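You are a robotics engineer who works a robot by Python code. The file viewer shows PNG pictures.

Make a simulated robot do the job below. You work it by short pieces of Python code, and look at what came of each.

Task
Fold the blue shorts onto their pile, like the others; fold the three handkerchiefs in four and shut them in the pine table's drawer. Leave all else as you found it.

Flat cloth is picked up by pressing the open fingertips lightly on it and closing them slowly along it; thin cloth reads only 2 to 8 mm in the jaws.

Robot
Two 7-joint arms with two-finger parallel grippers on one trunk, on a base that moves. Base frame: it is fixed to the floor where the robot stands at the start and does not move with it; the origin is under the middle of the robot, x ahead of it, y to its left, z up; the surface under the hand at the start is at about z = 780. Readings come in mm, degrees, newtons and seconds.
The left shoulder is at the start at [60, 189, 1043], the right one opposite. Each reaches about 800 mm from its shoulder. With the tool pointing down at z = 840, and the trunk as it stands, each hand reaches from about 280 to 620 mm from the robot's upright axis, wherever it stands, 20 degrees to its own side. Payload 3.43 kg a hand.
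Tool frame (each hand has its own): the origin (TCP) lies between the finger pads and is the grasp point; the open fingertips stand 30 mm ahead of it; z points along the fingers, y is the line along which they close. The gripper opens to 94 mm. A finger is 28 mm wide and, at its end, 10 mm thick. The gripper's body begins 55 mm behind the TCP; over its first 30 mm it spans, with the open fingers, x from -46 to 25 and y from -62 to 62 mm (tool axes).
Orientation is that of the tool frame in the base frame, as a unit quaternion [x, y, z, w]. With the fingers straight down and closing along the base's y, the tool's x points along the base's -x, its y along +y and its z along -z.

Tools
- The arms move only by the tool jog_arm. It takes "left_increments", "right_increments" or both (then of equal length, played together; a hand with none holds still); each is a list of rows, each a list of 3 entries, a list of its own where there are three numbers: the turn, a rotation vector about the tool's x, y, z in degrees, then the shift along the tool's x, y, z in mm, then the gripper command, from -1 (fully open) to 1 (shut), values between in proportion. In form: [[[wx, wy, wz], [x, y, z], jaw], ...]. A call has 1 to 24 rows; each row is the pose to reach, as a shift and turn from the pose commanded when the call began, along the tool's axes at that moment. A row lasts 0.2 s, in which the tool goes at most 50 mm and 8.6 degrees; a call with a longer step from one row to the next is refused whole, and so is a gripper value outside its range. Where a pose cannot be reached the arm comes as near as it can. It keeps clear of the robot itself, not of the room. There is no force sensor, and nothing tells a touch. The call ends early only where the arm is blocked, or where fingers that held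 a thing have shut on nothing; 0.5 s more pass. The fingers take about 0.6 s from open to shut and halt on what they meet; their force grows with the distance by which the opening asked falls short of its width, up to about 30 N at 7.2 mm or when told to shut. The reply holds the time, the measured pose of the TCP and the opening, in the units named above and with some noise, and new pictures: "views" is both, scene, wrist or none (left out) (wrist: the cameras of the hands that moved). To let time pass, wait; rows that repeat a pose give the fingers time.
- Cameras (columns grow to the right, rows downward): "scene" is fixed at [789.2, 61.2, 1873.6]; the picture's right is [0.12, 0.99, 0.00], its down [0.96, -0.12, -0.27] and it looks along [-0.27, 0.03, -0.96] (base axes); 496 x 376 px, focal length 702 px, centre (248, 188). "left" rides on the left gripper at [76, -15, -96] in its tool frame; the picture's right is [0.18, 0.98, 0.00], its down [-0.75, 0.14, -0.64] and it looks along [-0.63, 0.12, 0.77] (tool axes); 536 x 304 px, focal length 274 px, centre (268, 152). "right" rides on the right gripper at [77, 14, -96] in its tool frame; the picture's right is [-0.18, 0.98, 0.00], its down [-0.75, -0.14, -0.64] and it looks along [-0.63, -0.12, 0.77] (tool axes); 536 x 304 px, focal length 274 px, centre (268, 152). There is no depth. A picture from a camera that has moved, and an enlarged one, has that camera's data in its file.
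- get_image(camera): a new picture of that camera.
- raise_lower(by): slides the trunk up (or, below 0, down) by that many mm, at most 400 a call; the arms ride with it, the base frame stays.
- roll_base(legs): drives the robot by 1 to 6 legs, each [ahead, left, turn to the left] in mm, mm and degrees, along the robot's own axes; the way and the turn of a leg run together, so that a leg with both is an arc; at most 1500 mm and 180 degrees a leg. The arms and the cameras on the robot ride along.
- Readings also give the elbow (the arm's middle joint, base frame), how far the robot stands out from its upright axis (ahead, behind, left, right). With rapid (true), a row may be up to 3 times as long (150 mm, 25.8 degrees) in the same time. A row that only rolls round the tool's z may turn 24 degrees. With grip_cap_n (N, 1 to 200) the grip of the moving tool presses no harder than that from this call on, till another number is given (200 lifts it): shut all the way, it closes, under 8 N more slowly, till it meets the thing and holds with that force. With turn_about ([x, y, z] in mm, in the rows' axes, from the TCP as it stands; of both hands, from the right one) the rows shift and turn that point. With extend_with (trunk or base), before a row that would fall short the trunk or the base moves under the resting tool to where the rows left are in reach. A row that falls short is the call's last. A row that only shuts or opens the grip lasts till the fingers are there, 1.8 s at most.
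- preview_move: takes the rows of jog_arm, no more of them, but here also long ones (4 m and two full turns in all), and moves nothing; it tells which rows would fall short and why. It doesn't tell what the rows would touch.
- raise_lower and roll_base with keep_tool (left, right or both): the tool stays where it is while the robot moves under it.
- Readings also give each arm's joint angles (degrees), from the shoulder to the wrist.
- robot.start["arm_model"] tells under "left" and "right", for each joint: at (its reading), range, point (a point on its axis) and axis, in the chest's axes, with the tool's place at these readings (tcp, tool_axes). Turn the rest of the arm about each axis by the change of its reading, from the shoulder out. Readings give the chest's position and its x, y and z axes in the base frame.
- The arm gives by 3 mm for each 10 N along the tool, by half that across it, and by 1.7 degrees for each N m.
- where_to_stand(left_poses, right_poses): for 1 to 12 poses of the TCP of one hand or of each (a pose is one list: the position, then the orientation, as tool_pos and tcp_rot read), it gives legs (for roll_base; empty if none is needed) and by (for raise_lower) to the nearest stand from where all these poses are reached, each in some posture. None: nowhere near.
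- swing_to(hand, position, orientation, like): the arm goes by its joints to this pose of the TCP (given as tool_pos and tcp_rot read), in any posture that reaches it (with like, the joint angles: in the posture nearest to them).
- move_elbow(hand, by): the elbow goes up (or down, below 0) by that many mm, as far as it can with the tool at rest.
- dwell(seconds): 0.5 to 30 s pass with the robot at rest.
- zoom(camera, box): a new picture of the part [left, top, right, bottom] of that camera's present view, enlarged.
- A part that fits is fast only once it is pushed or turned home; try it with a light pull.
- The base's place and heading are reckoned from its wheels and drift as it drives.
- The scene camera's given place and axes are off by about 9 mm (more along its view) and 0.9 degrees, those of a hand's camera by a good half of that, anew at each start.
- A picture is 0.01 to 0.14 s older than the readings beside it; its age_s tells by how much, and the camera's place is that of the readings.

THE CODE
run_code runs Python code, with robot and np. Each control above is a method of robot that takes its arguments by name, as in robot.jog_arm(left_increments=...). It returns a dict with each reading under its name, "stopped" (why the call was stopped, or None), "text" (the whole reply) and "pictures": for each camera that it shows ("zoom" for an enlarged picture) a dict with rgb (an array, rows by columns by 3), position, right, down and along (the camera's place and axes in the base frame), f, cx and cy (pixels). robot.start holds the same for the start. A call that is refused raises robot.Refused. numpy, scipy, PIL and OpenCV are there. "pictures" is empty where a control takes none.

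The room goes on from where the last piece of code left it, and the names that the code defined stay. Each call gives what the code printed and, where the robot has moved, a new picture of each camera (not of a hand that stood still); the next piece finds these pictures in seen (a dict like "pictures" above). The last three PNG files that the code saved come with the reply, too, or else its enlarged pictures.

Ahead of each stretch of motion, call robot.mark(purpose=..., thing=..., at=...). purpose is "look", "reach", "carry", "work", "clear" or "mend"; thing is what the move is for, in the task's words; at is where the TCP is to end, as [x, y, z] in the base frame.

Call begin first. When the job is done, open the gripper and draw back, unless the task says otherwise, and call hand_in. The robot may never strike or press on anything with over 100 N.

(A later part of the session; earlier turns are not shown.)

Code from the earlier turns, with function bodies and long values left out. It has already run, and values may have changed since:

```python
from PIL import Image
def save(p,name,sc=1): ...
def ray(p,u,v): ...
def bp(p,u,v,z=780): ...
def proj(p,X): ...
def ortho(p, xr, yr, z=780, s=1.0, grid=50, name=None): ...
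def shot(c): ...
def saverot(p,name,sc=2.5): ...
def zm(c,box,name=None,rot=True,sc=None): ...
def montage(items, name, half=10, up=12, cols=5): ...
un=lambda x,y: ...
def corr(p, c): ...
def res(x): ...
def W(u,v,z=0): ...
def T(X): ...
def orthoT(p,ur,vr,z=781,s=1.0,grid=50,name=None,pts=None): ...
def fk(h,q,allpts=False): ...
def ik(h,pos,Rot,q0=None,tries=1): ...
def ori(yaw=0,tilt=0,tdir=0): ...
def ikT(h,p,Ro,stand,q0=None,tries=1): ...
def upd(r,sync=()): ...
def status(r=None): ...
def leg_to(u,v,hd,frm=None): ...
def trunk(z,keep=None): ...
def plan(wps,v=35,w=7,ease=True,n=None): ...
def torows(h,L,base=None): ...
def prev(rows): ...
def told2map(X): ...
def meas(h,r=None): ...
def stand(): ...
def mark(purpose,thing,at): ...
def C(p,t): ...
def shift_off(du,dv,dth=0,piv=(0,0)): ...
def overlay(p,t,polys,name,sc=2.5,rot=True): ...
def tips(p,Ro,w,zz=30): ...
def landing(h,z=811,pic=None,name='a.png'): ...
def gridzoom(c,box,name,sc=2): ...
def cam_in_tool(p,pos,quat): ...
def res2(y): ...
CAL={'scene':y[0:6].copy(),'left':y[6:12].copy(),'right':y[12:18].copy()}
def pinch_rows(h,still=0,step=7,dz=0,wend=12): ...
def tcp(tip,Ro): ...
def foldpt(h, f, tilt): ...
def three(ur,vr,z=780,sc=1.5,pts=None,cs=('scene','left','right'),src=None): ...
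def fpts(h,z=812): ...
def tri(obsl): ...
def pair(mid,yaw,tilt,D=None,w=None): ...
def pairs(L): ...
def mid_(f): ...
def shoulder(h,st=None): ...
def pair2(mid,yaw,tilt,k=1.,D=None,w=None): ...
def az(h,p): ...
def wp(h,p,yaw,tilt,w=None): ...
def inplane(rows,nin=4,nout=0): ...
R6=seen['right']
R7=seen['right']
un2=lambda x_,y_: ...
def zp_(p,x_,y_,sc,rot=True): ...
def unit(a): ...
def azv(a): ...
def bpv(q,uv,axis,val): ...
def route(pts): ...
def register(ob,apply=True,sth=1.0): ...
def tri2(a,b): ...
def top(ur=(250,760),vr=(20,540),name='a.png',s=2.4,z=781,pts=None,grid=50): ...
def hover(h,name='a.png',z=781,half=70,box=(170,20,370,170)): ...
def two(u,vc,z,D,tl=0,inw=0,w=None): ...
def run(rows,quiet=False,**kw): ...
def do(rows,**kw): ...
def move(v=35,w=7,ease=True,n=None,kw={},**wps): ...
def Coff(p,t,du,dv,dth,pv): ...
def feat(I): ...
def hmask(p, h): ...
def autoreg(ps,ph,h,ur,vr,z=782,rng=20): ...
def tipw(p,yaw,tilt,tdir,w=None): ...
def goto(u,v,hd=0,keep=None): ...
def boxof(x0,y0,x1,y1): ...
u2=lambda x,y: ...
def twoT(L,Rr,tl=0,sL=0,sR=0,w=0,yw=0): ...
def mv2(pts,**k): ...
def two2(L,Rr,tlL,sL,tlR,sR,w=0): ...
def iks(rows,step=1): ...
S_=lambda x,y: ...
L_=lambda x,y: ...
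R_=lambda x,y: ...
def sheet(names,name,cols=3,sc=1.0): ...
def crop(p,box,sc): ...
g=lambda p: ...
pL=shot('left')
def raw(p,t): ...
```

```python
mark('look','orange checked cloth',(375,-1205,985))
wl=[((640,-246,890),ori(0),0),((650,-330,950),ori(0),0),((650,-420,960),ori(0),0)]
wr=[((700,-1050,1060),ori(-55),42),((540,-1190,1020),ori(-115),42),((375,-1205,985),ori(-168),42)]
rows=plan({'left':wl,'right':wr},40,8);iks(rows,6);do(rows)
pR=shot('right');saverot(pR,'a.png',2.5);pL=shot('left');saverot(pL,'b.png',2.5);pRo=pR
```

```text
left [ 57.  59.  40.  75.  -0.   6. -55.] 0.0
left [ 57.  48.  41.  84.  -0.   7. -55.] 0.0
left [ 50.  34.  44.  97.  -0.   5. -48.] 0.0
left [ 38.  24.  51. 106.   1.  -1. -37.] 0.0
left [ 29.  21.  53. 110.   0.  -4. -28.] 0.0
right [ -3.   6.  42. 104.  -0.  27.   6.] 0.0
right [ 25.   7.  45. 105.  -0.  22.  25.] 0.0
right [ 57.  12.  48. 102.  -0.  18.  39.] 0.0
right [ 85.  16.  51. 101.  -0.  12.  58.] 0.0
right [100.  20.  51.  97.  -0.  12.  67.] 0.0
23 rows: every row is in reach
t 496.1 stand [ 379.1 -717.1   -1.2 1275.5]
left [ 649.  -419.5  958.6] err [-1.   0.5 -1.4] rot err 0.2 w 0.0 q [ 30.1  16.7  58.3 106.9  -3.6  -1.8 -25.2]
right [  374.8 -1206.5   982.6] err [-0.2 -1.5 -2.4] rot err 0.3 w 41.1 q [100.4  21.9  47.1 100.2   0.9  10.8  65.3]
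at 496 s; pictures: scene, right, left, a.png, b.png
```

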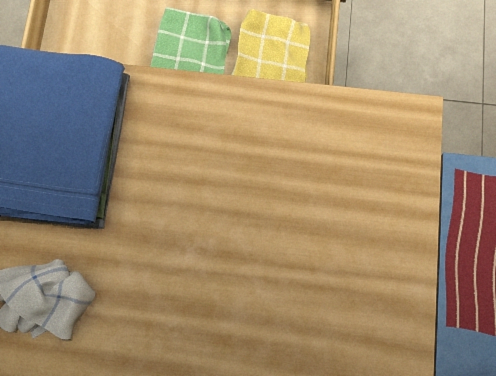

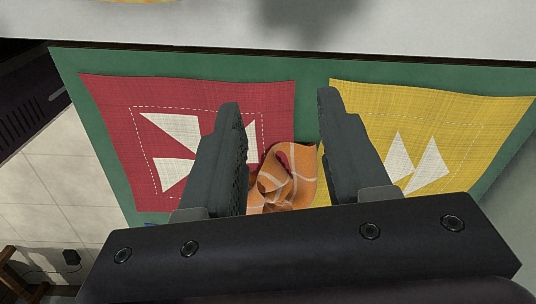

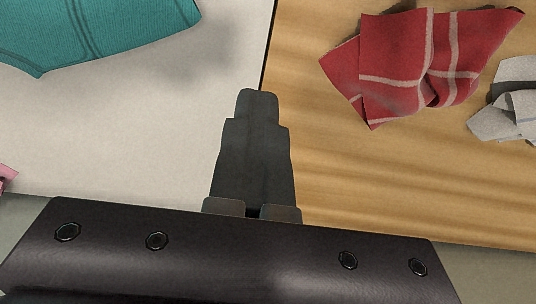

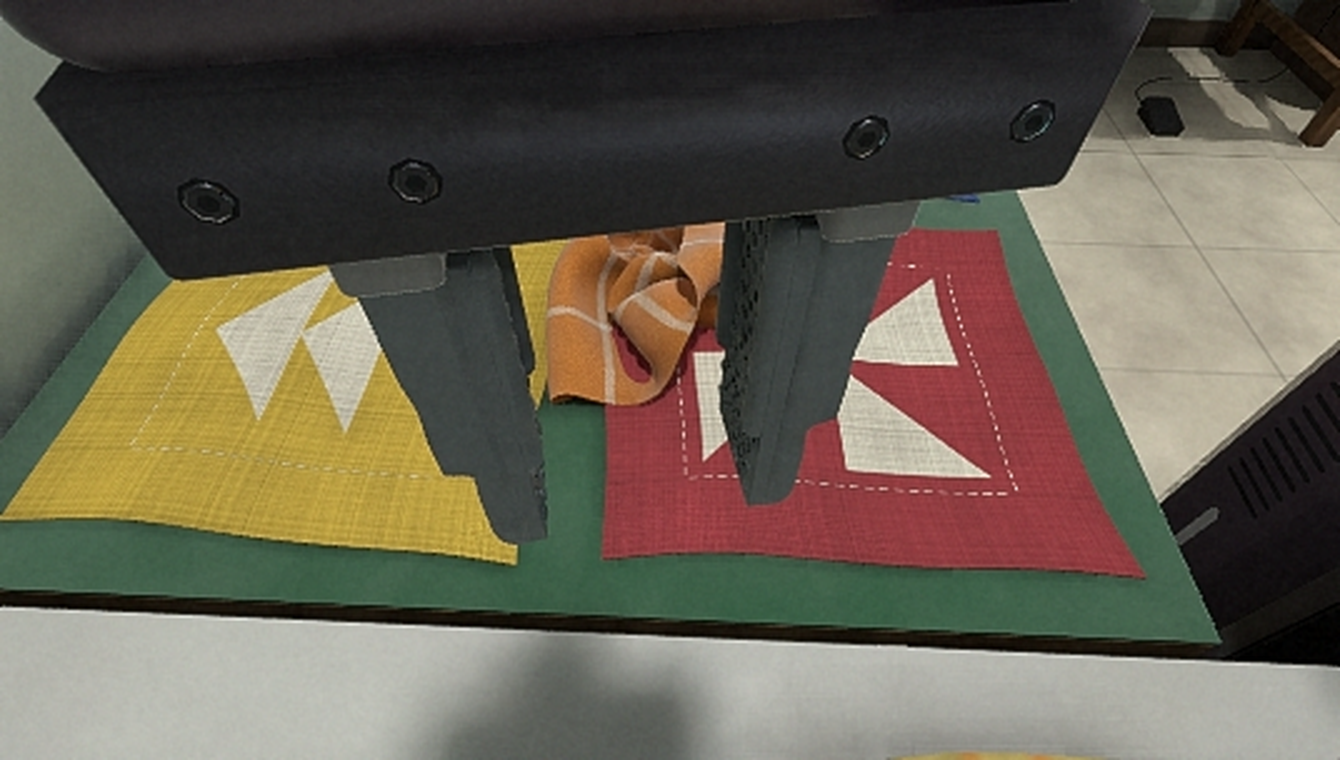

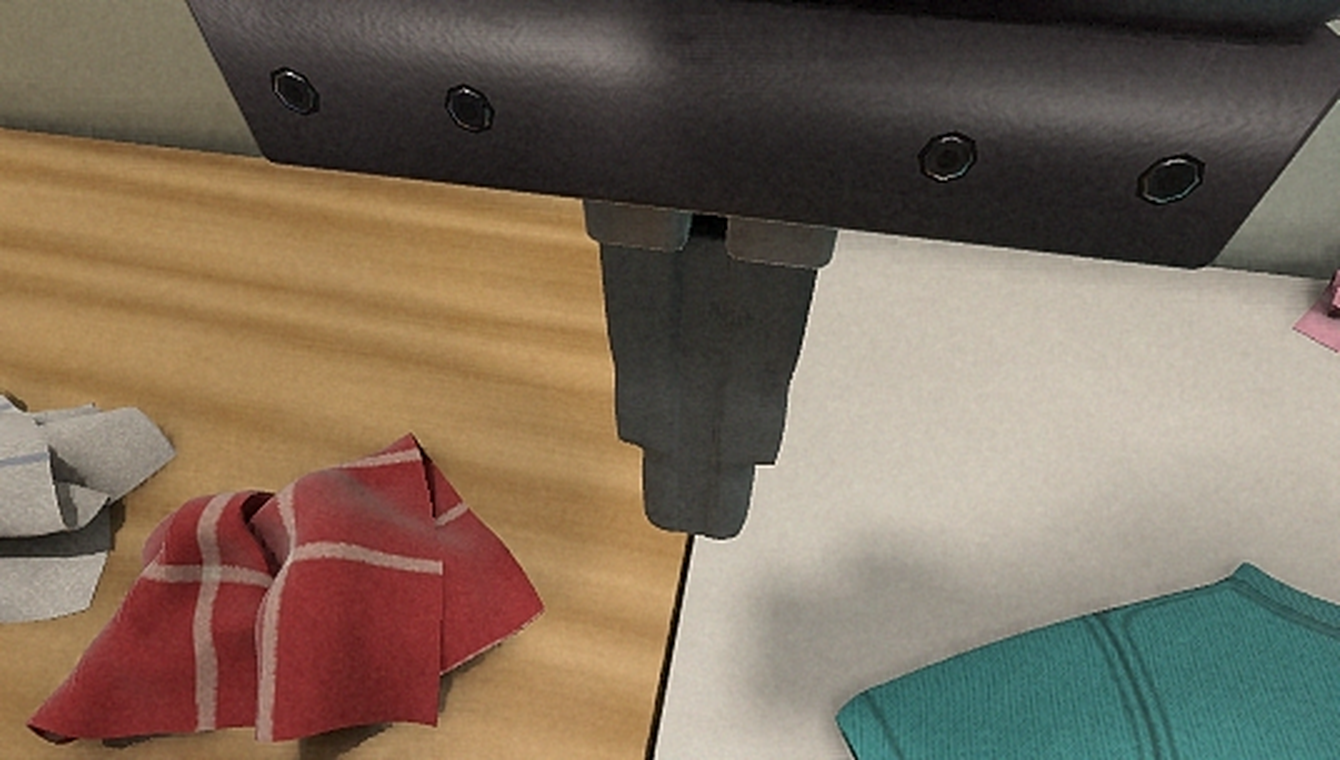

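```python
zo=zm('right',boxof(500,210,780,440),'a.png',sc=2.4)
I1=orthoT(C(zo,'right'),(60,290),(-1300,-1090),z=790,s=3,grid=50);I2=orthoT(C(pL,'left'),(560,790),(-385,-175),z=795,s=3,grid=50)
I=Image.new('RGB',(1270,690));I.paste(I1,(0,0));I.paste(I2,(640,0));I.save('b.png')
q=C(pRo,'right')
for nm,uv in[('red quilt corner a',(603,557)),('b',(1146,577)),('c',(998,232)),('yellow corner',(517,564)),('table corner',(1222,643)),('orange corner',(549,402)),('orange line',(609,403))]:
    print(nm,T(bp(q,*un(*uv),781)))
```

```text
red quilt corner a [  319.7 -1232.    781. ]
b [ 319.6 -981.6  781. ]
c [  73.4 -985.3  781. ]
yellow corner [  324.7 -1271.6   781. ]
table corner [ 348.6 -960.5  781. ]
orange corner [  230.5 -1270.7   781. ]
orange line [  229.8 -1237.7   781. ]
at 496 s; pictures: a.png, b.png
```

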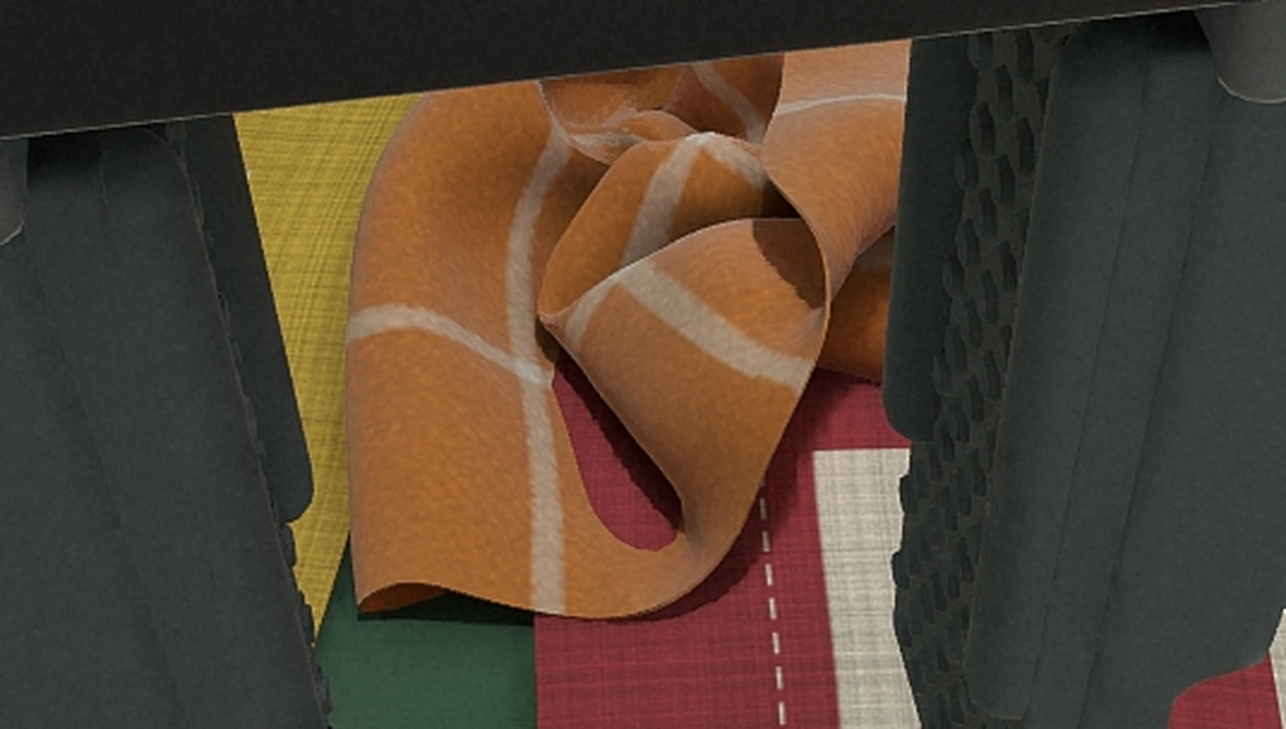

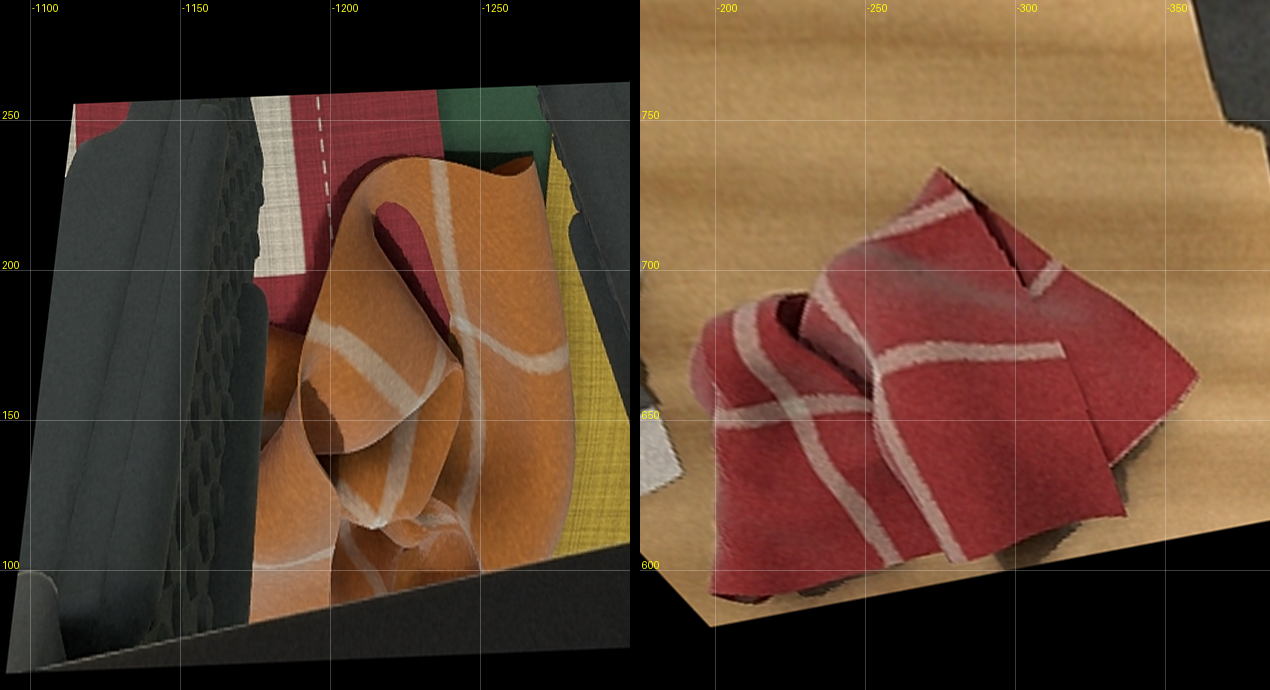

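```python
oR_=ori(-168)
print('sleeve',[np.round(T(bp(C(pL,'left'),*un(*uv),783))) for uv in[(836,715),(865,690),(1090,614)]])
mark('look','quilt block and T-shirt',(300,-1195,810))
wl=[((672,-505,870),ori(0),0),((672,-505,812),ori(0),0)]
wr=[((305,-1205,870),oR_,0),((303,-1205,810.5),oR_,0)]
rows=plan({'left':wl,'right':wr},[30,14],8);iks(rows,5);do(rows)
a0=shot('left');b0=shot('right')
move(v=4,left=[((678,-499,812),ori(0),0)],right=[((303,-1213,810.5),oR_,0)])
a1=shot('left');b1=shot('right')
I=Image.new('RGB',(1200,1200))
for i,(p,h,ur,vr) in enumerate([(a0,'left',(640,740),(-560,-460)),(a1,'left',(640,740),(-560,-460)),(b0,'right',(240,340),(-1280,-1180)),(b1,'right',(240,340),(-1280,-1180))]):
    I.paste(orthoT(C(p,h),ur,vr,z=782,s=6,grid=10),((i%2)*600,(i//2)*600))
I.save('a.png')
```

```text
sleeve [array([ 651., -475.,  783.]), array([ 662., -486.,  783.]), array([ 709., -575.,  783.])]
left [ 26.  18.  59. 106.  -0.  -3. -25.] 0.0
left [  7.  37.  64.  90.  -0. -11.  -6.] 0.0
left [  7.  49.  63.  80.  -0. -12.  -6.] 0.0
right [102.  24.  48.  99.  -0.  10.  65.] 0.0
right [113.  47.  48.  80.  -1.   4.  55.] 0.0
right [113.  58.  47.  72.  -1.   3.  55.] 0.0
11 rows: every row is in reach
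t 498.7 stand [ 379.2 -717.1   -1.2 1275.5]
left [ 670.8 -505.2  812.1] err [-1.2 -0.2  0.1] rot err 0.3 w 0.0 q [  8.1  50.9  59.4  83.5  -0.7 -13.6  -6. ]
right [  303.6 -1206.3   808.7] err [ 0.6 -1.3 -1.8] rot err 0.5 w 0.0 q [112.7  58.4  47.2  71.7   2.    3.   51.8]
4 rows: every row is in reach
t 499.8 stand [ 379.1 -717.1   -1.2 1275.1]
left [ 676.8 -499.4  812.3] err [-1.2 -0.4  0.3] rot err 0.3 w 0.0 q [  9.3  51.2  58.6  82.9  -1.  -12.5  -7. ]
right [  302.9 -1213.1   808.9] err [-0.1 -0.1 -1.6] rot err 0.3 w 0.0 q [112.3  59.1  46.1  71.1   0.4   4.   54. ]
at 500 s; pictures: scene, right, left, a.png
```

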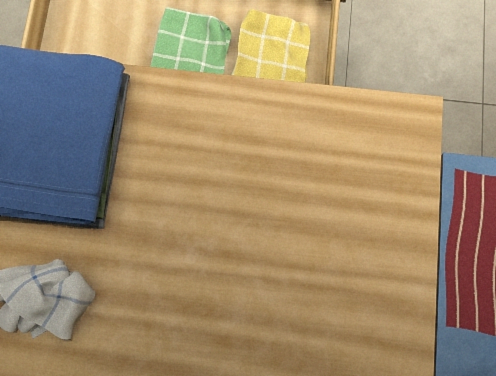

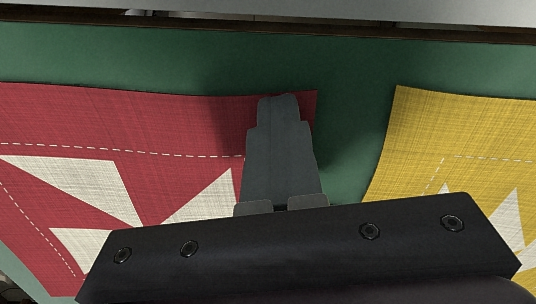

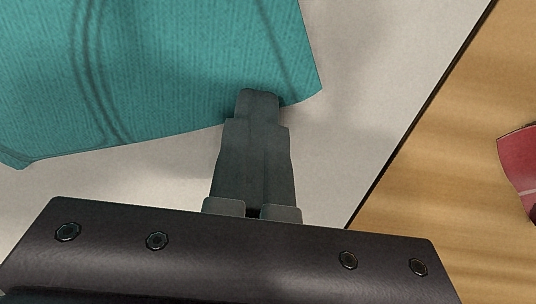

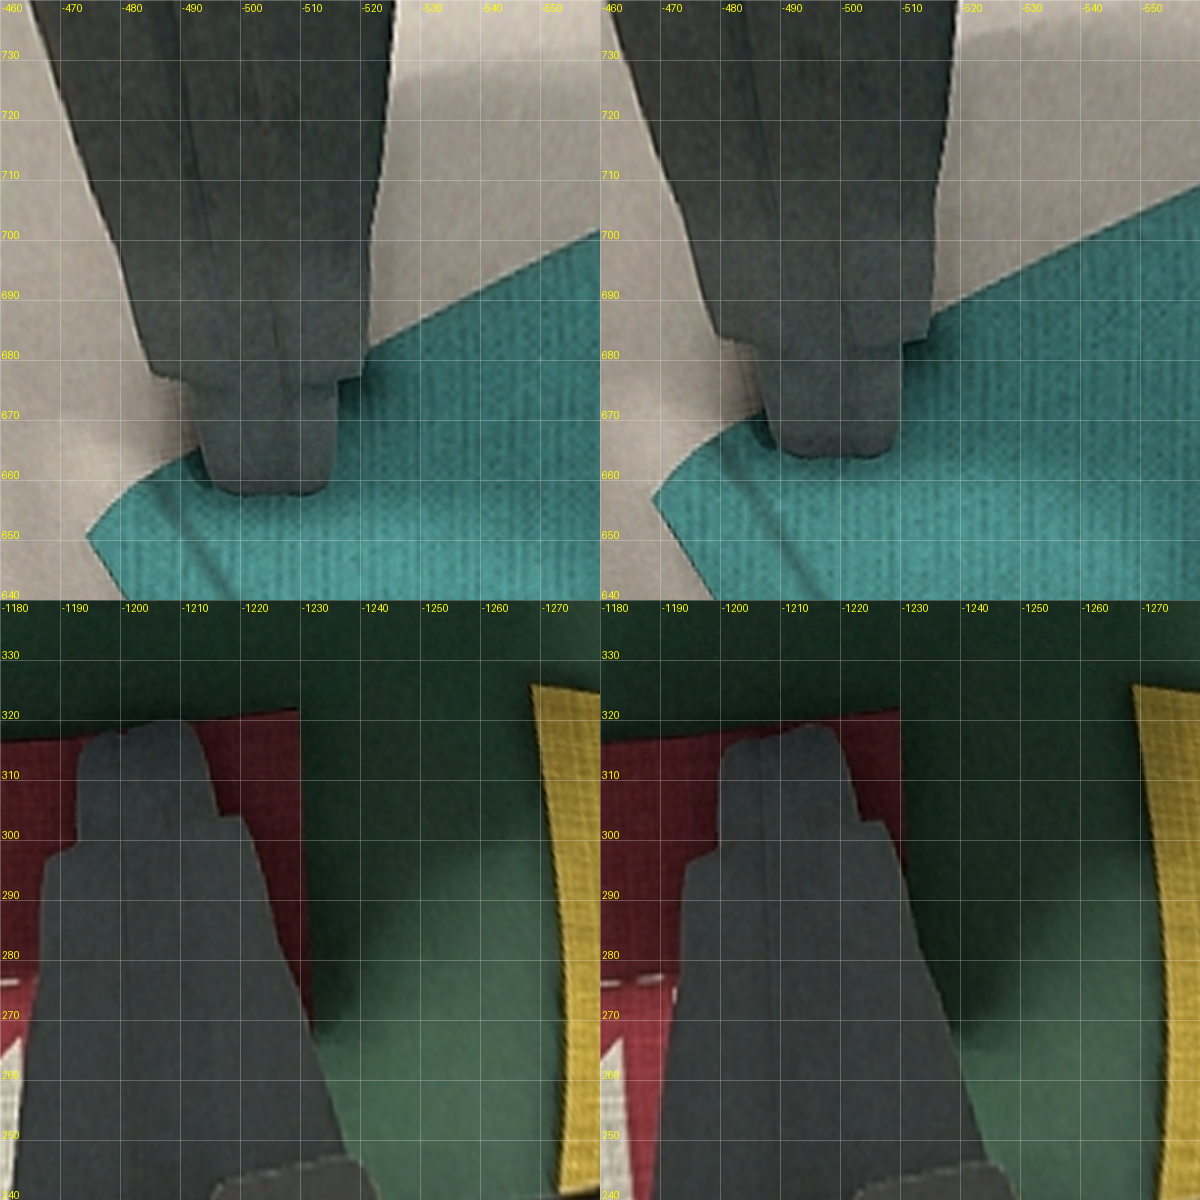

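```python
move(v=4,left=[((678,-499,812),ori(0),0),((672,-505,812),ori(0),0)],right=[((303,-1213,808.3),oR_,0),((303,-1204,808.3),oR_,0)])
a1=shot('left');b2=shot('right')
I=Image.new('RGB',(1200,1200))
for i,(p,h,ur,vr) in enumerate([(a0,'left',(640,740),(-560,-460)),(a1,'left',(640,740),(-560,-460)),(b1,'right',(240,340),(-1280,-1180)),(b2,'right',(240,340),(-1280,-1180))]):
    I.paste(orthoT(C(p,h),ur,vr,z=782,s=6,grid=10),((i%2)*600,(i//2)*600))
I.save('a.png')
zq=zm('right',(210,60,350,140),'b.png',sc=2)
Image.open('b.png').point(lambda x:min(255,int(255*(x/255)**0.6*1.1))).save('b.png')
```

```text
5 rows: every row is in reach
t 501.2 stand [ 379.2 -717.2   -1.2 1275.5]
left [ 672.1 -505.6  812.1] err [ 0.1 -0.6  0.1] rot err 0.1 w 0.0 q [  8.   50.9  59.4  83.5  -0.6 -13.8  -6.1]
right [  303.  -1209.8   808.7] err [-0.  -5.8  0.4] rot err 0.4 w 0.0 q [112.7  58.2  47.6  71.2   3.8   2.7  50. ]
at 502 s; pictures: scene, right, left, a.png, b.png
```

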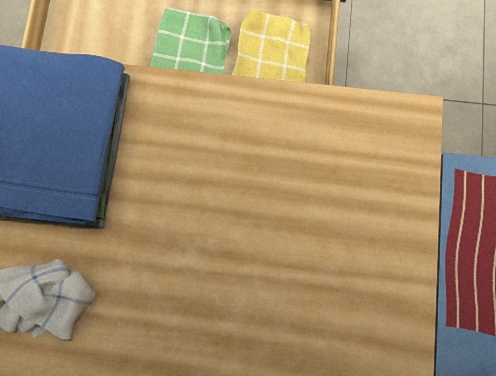

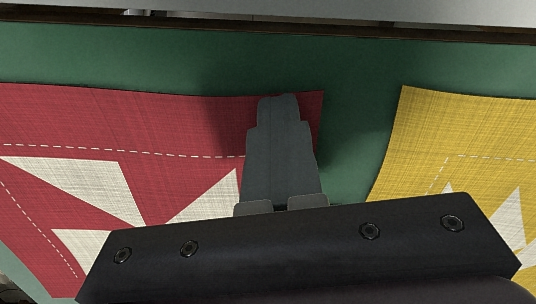

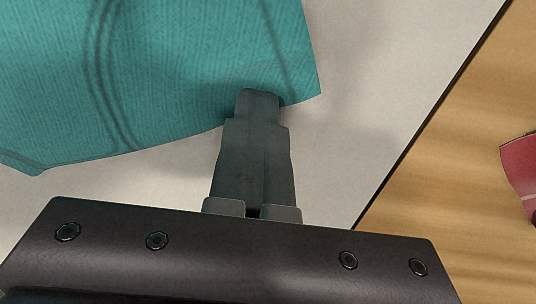

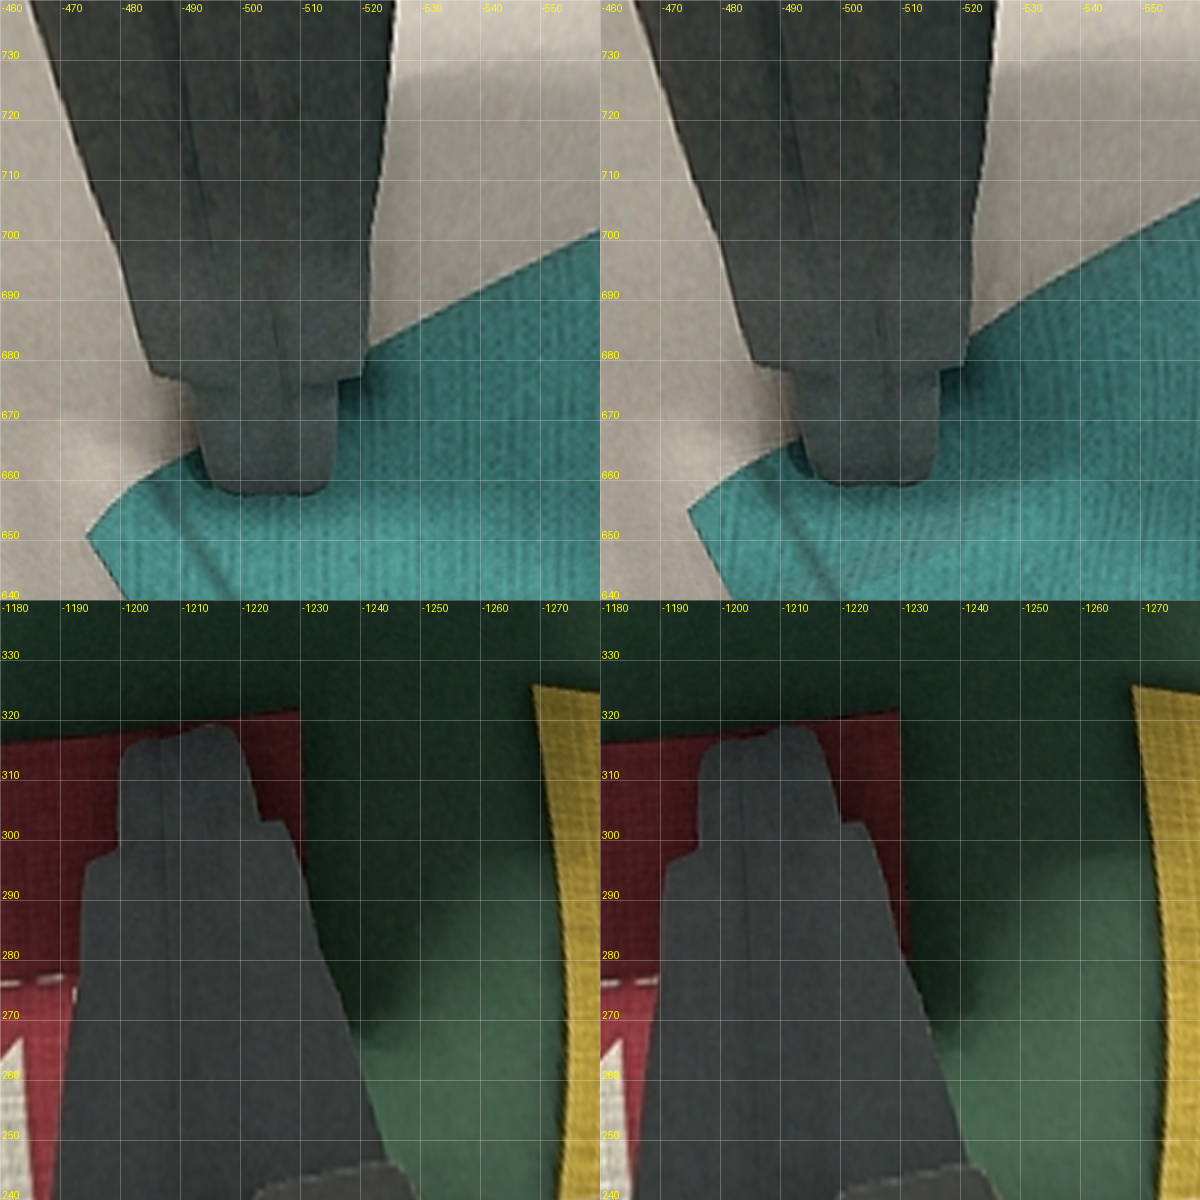

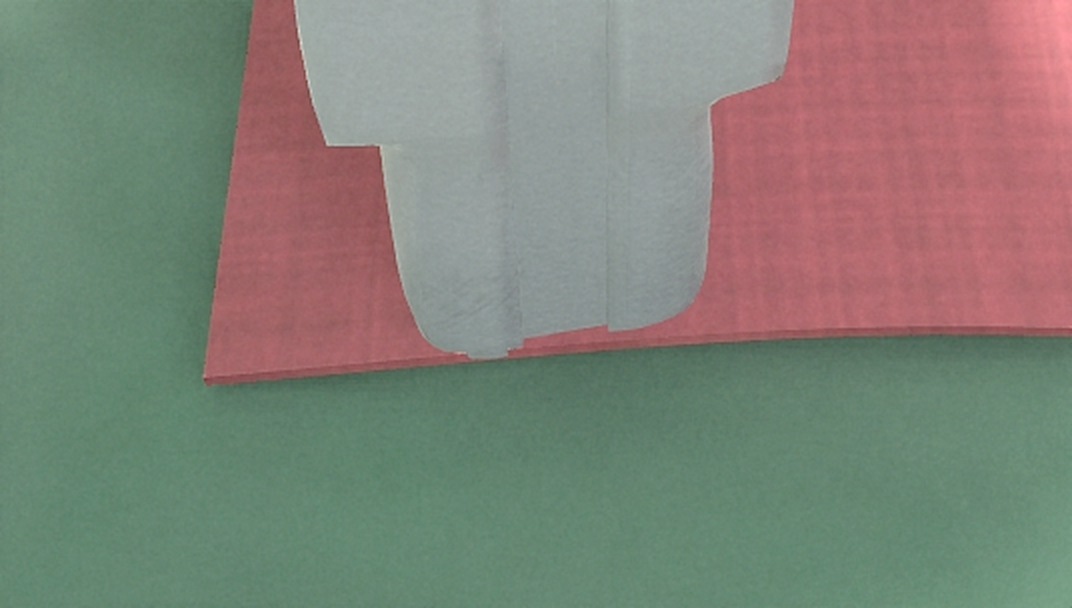

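```python
mark('look','orange checked cloth',(205,-1255,818))
wl=[((672,-505,860),ori(0),0),((700,-540,1000),ori(0),30)]
wr=[((300,-1210,850),oR_,0),((212,-1254,868),oR_,0)]
rows=plan({'left':wl,'right':wr},[18,28],8);iks(rows,5);do(rows)
o0=shot('right');saverot(o0,'a.png',2)
move(v=14,right=[((208,-1255,817),oR_,0)])
o1=shot('right');saverot(o1,'b.png',2)
```

```text
left [  7.  49.  59.  85.  -0. -14.  -6.] 0.0
left [  5.  29.  57. 102.  -0.  -8.  -4.] 0.0
left [ -1.  16.  47. 113.   0.   5.   2.] 0.0
right [113.  56.  49.  72.  -1.   3.  55.] 0.0
right [116.  50.  46.  75.  -0.   9.  52.] 0.0
right [122.  57.  38.  66.  -0.  20.  45.] 0.0
10 rows: every row is in reach
t 505.0 stand [ 379.1 -717.1   -1.2 1275.3]
left [ 698.8 -540.   999.3] err [-1.2  0.  -0.7] rot err 0.2 w 31.1 q [ -0.3  16.2  46.  113.6   2.7   4.3  -1. ]
right [  212.2 -1255.6   865.3] err [ 0.2 -1.6 -2.7] rot err 0.3 w 0.0 q [121.6  57.4  36.9  66.2   0.   19.8  45. ]
6 rows: every row is in reach
t 506.7 stand [ 379.1 -717.1   -1.2 1275.3]
left [ 698.8 -540.   999.3] err [-1.2  0.  -0.7] rot err 0.2 w 31.1 q [ -0.3  16.3  45.9 113.6   2.5   4.3  -0.8]
right [  208.5 -1256.2   814.4] err [ 0.5 -1.2 -2.6] rot err 0.3 w 0.0 q [122.   68.4  34.6  58.1   0.   19.2  44.6]
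at 507 s; pictures: scene, right, left, a.png, b.png
```

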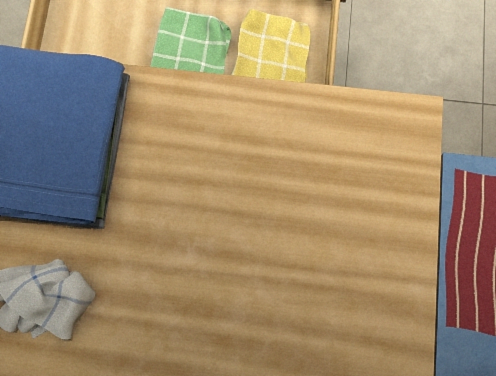

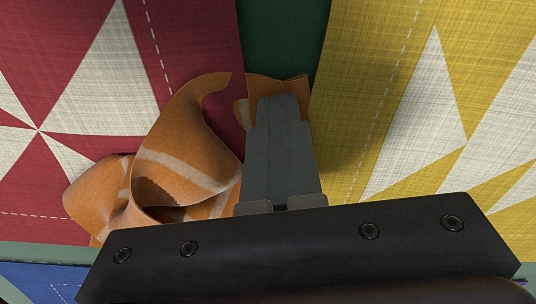

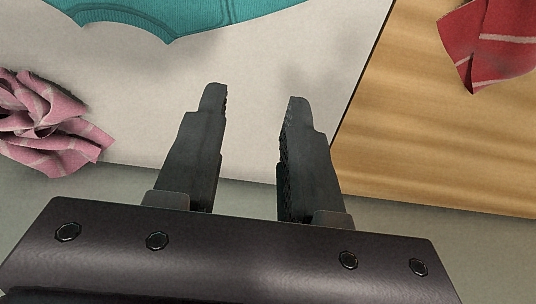

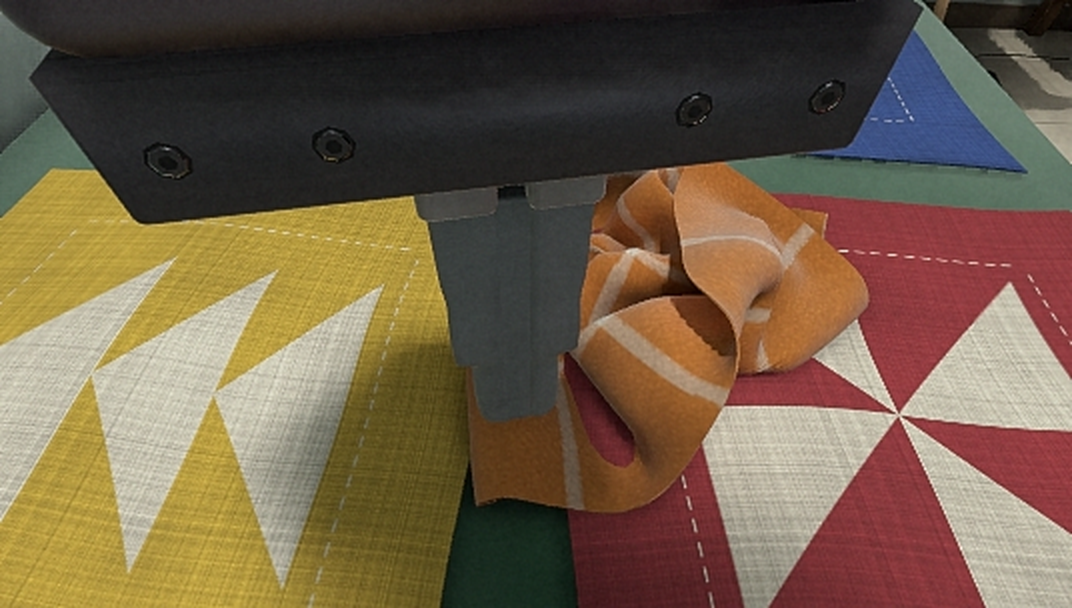

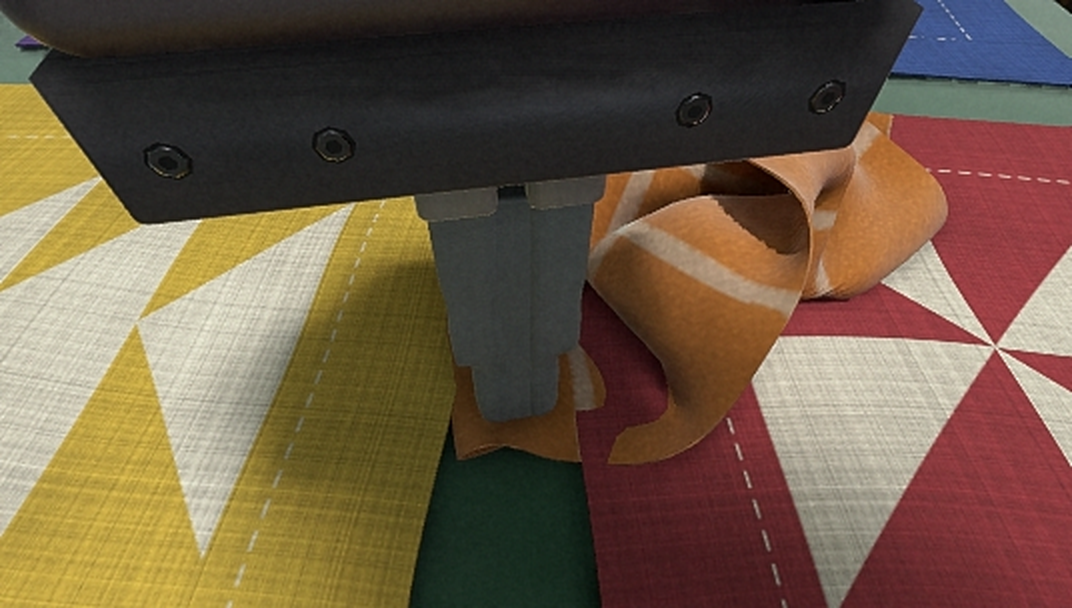

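```python
mark('reach','orange handkerchief',(160,-1190,900))
move(v=[18,35],w=7,right=[((212,-1252,870),oR_,10),((470,-1190,985),ori(-150),60)])
goto(110,-722,-1.2)
oA=shot('right');saverot(oA,'a.png',2.5)
import linecache
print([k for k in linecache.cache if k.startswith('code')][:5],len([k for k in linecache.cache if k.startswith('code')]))
```

```text
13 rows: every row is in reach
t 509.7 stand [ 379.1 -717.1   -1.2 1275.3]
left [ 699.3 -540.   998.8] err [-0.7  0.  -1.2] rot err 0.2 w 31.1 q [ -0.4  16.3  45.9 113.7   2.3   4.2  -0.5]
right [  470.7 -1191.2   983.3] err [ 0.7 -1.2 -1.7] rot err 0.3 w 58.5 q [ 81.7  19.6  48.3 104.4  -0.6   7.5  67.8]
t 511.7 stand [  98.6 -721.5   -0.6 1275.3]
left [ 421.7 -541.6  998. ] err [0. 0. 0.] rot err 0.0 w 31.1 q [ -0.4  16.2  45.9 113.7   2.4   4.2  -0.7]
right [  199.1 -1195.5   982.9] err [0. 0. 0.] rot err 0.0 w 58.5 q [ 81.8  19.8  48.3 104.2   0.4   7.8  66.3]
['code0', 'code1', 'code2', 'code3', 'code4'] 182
at 512 s; pictures: scene, right, left, a.png
```

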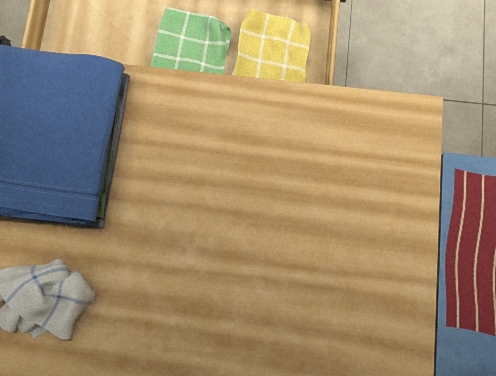

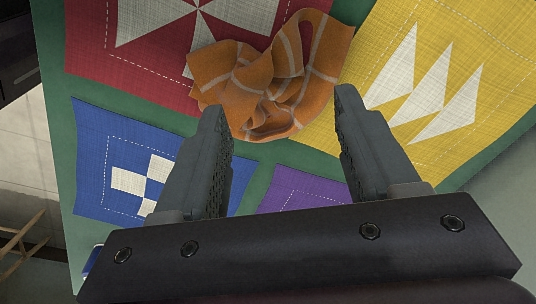

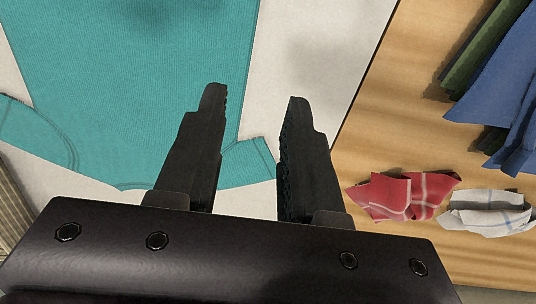

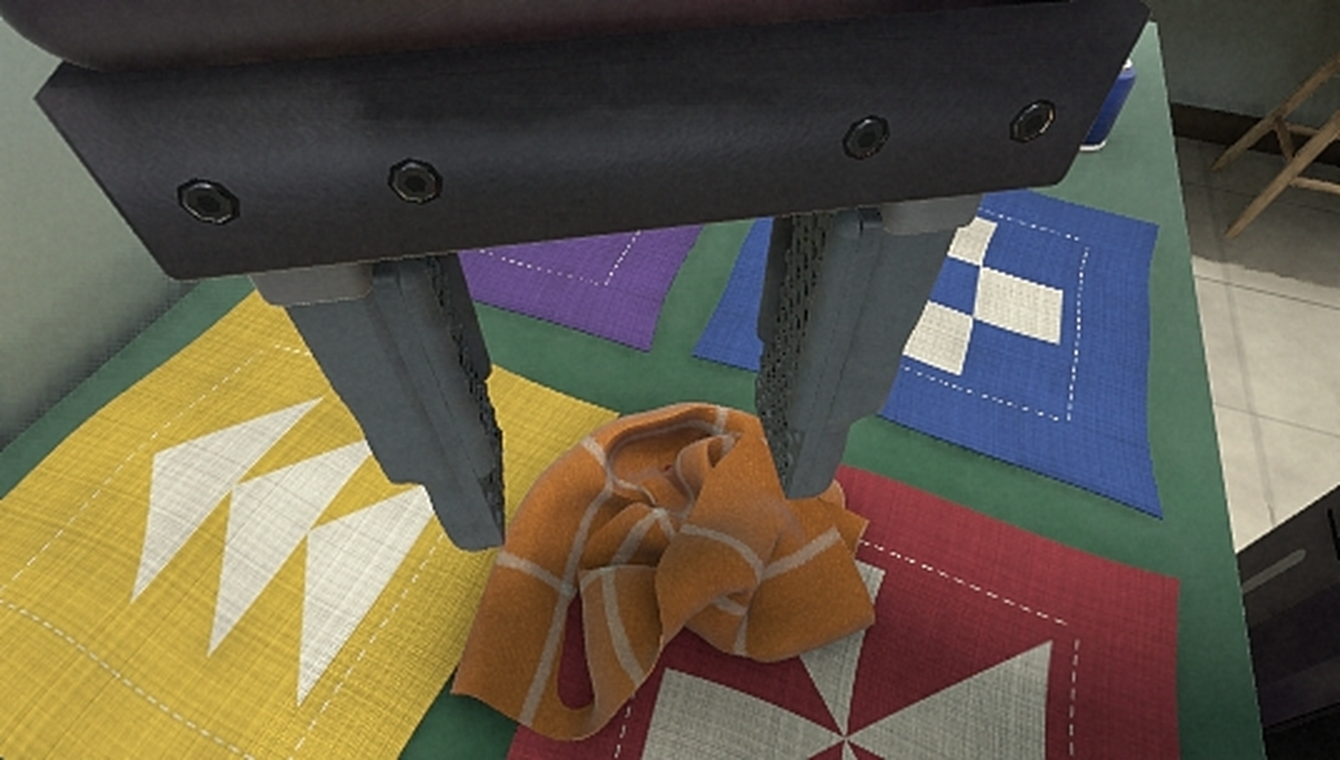

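```python
zoA=zm('right',boxof(430,385,900,755),'a.png',sc=2.5)
zoB=zm('right',boxof(700,440,910,680),'b.png',sc=2.5)
for n in('a.png','b.png'):Image.open(n).point(lambda x:min(255,int(255*(x/255)**0.8*1.1))).save(n)
saverot(o0,'c.png',2.5)
```

```text
at 512 s; pictures: a.png, b.png, c.png
```

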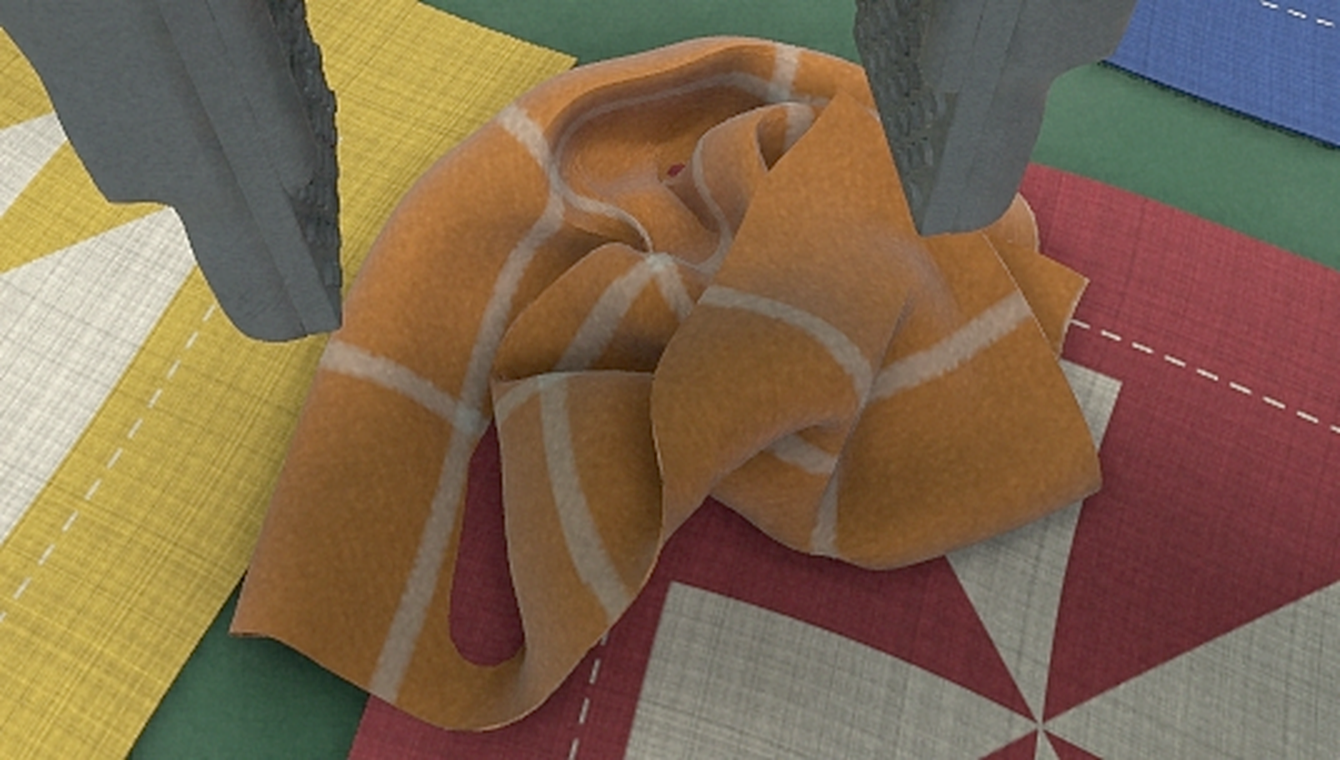

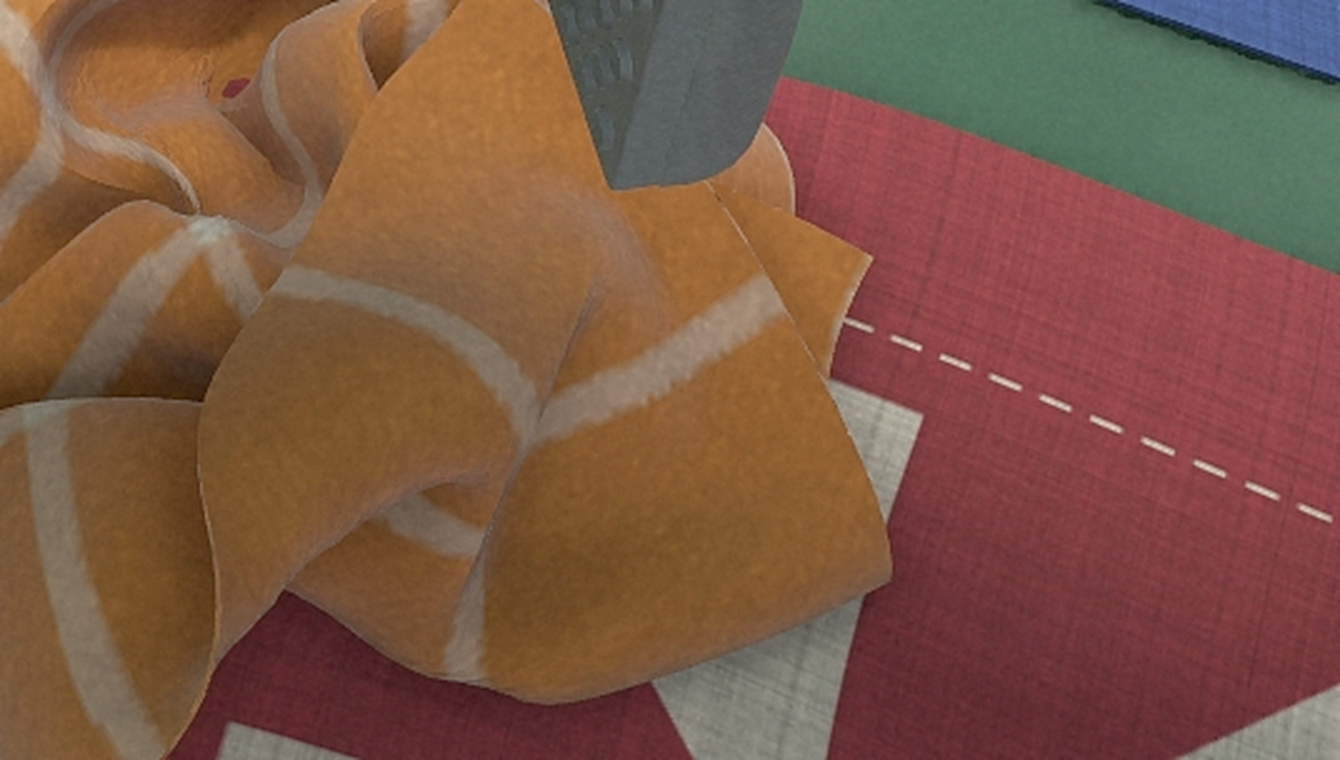

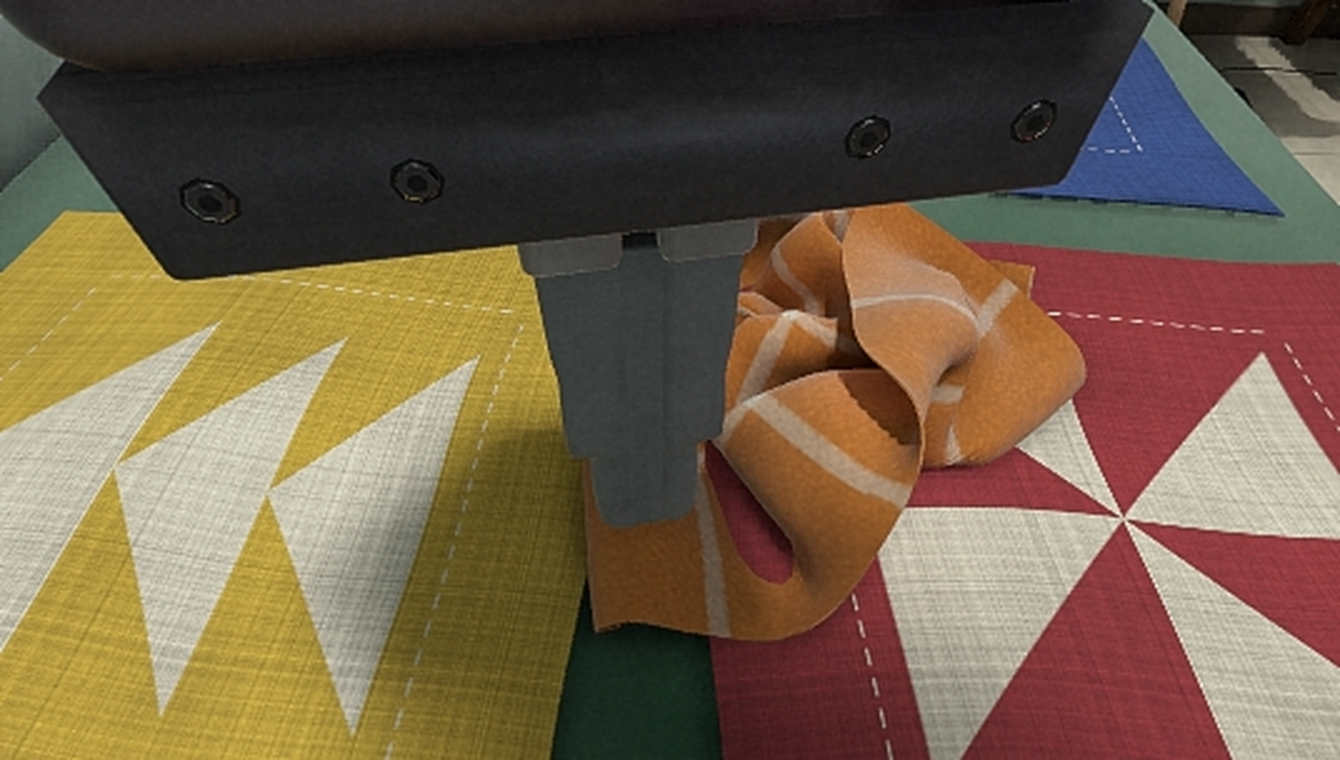

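```python
qa=C(o0,'right');qb=C(zoA,'right');qc=C(oA,'right')
A_=lambda x,y:un(x,y);B_=lambda x,y:zp_(zoA,x,y,2.5)
ds=[]
for a,b in [((1122,519),(845,738)),((1263,353),(1051,641)),((480,357),(450,490)),((270,497),(310,532)),((1284,213),(1161,517))]:
    pa=T(bp(qa,*A_(*a),782));pb=T(bp(qc,*un(*b),782));print(pa,pb,pa-pb);ds.append(pa-pb)
d=np.median(ds,0);print(d)
qa2=dict(qa);qa2['position']=np.array(qa['position'])-W(d[0],d[1],0)
for nm,a,b in [('line3 hem',(852,303),(703,295)),('x',(977,325),(870,390)),('line1 hem',(1012,285),(1025,305)),('line2 hem',(908,495),(622,607)),('line1 near',(718,635),(385,696)),('left fold',(595,632),(230,632)),('low corner',(1035,266),(1088,280)),('peak',(792,314),(657,260)),('right fold',(1085,370),(1100,488))]:
    print(nm,tri([(qa2,A_(*a)),(qb,B_(*b))]))
for z in(810,820,830):print('O1',z,T(bp(qb,*B_(845,92),z)))
```

```text
[  191.4 -1114.5   782. ] [  189.8 -1116.    782. ] [1.7 1.5 0. ]
[  122.9 -1039.5   782. ] [  120.3 -1040.6   782. ] [2.7 1.  0. ]
[  136.8 -1317.8   782. ] [  149.2 -1323.6   782. ] [-12.4   5.8   0. ]
[  194.7 -1369.2   782. ] [  192.9 -1373.6   782. ] [1.8 4.5 0. ]
[  40.9 -990.2  782. ] [  38.  -992.1  782. ] [2.9 2.  0. ]
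[1.8 2.  0. ]
line3 hem (array([  150.1, -1201. ,   828.8]), [array([-0., -0.]), array([0., 0.])])
x (array([  154.8, -1165.4,   825.4]), [array([-0.9, -1.1]), array([0.7, 2. ])])
line1 hem (array([  117.7, -1139.4,   807.8]), [array([0. , 0.1]), array([-0. , -0.1])])
line2 hem (array([  208.7, -1194.3,   824.2]), [array([-0.2, -0.3]), array([0.1, 0.5])])
line1 near (array([  230.4, -1236.3,   785.6]), [array([-0.6, -1. ]), array([0.1, 1.6])])
left fold (array([  232.5, -1267.8,   792.1]), [array([-0.1, -0.1]), array([0. , 0.2])])
low corner (array([  106.1, -1127.8,   806.3]), [array([0., 0.]), array([-0. , -0.1])])
peak (array([  138.7, -1215.2,   812.7]), [array([0.5, 0.6]), array([-0.5, -1. ])])
right fold (array([  143.2, -1116. ,   793.4]), [array([-1.3, -1.5]), array([1.1, 3.1])])
O1 810 [   79.9 -1190.9   810. ]
O1 820 [   87.  -1189.8   820. ]
O1 830 [   94.  -1188.7   830. ]
at 512 s; pictures: none, as the robot has not moved
```

```python
oO=ori(78,62,-12);tO=np.array([118,-1182,824.])
for bu in(98,-50,-150,-230):
  for cz in(1275,):
    st=(bu,-722,0,cz)
    for q0 in([60,60,50,70,60,-60,-120],[60,60,50,70,-60,50,0],[40,70,50,60,40,-60,-100]):
        a=ikT('right',tcp(tO,oO),oO,st,q0=q0);b=ikT('right',tcp(tO,oO)-70*oO[:,2],oO,st,q0=a[0])
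        print(bu,cz,np.round(a[0]),round(a[1]),np.round(b[0]),round(b[1]))
```

```text
98 1275 [ 129.   87.   15.   78. -123.  -58.  -87.] 39 [ 129.   87.   -2.   89. -134.  -57.  -77.] 82
98 1275 [ 129.   84.   21.   74. -123.  -58.  -86.] 39 [ 129.   86.    1.   87. -134.  -57.  -77.] 82
98 1275 [ 129.   86.   17.   77. -123.  -58.  -87.] 39 [ 129.   86.    1.   87. -134.  -57.  -77.] 82
-50 1275 [ 113.   78.   39.   78.  -93.  -60. -107.] 0 [ 126.   72.   37.   83. -107.  -58. -103.] 0
-50 1275 [113.  66.  65.  54. -98. -61. -97.] 0 [ 126.   59.   64.   60. -112.  -60.  -94.] 0
-50 1275 [ 113.   76.   44.   74.  -94.  -60. -105.] 0 [ 126.   70.   42.   79. -108.  -58. -102.] 0
-150 1275 [  89.   76.   45.   76.  -69.  -67. -108.] 0 [ 105.   69.   46.   84.  -83.  -63. -111.] 0
-150 1275 [ 89.  62.  78.  45. -75. -63. -95.] 0 [105.  52.  81.  54. -89. -62. -97.] 0
-150 1275 [  89.   73.   50.   72.  -70.  -66. -106.] 0 [ 105.   66.   52.   80.  -84.  -63. -110.] 0
-230 1275 [  70.   75.   46.   72.  -53.  -70. -102.] 0 [  84.   67.   50.   82.  -64.  -69. -109.] 0
-230 1275 [ 70.  61.  81.  38. -58. -62. -90.] 0 [ 84.  49.  88.  48. -69. -63. -95.] 0
-230 1275 [  70.   73.   51.   68.  -53.  -69. -101.] 0 [  84.   64.   55.   78.  -64.  -69. -108.] 0
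at 512 s; pictures: none, as the robot has not moved
```

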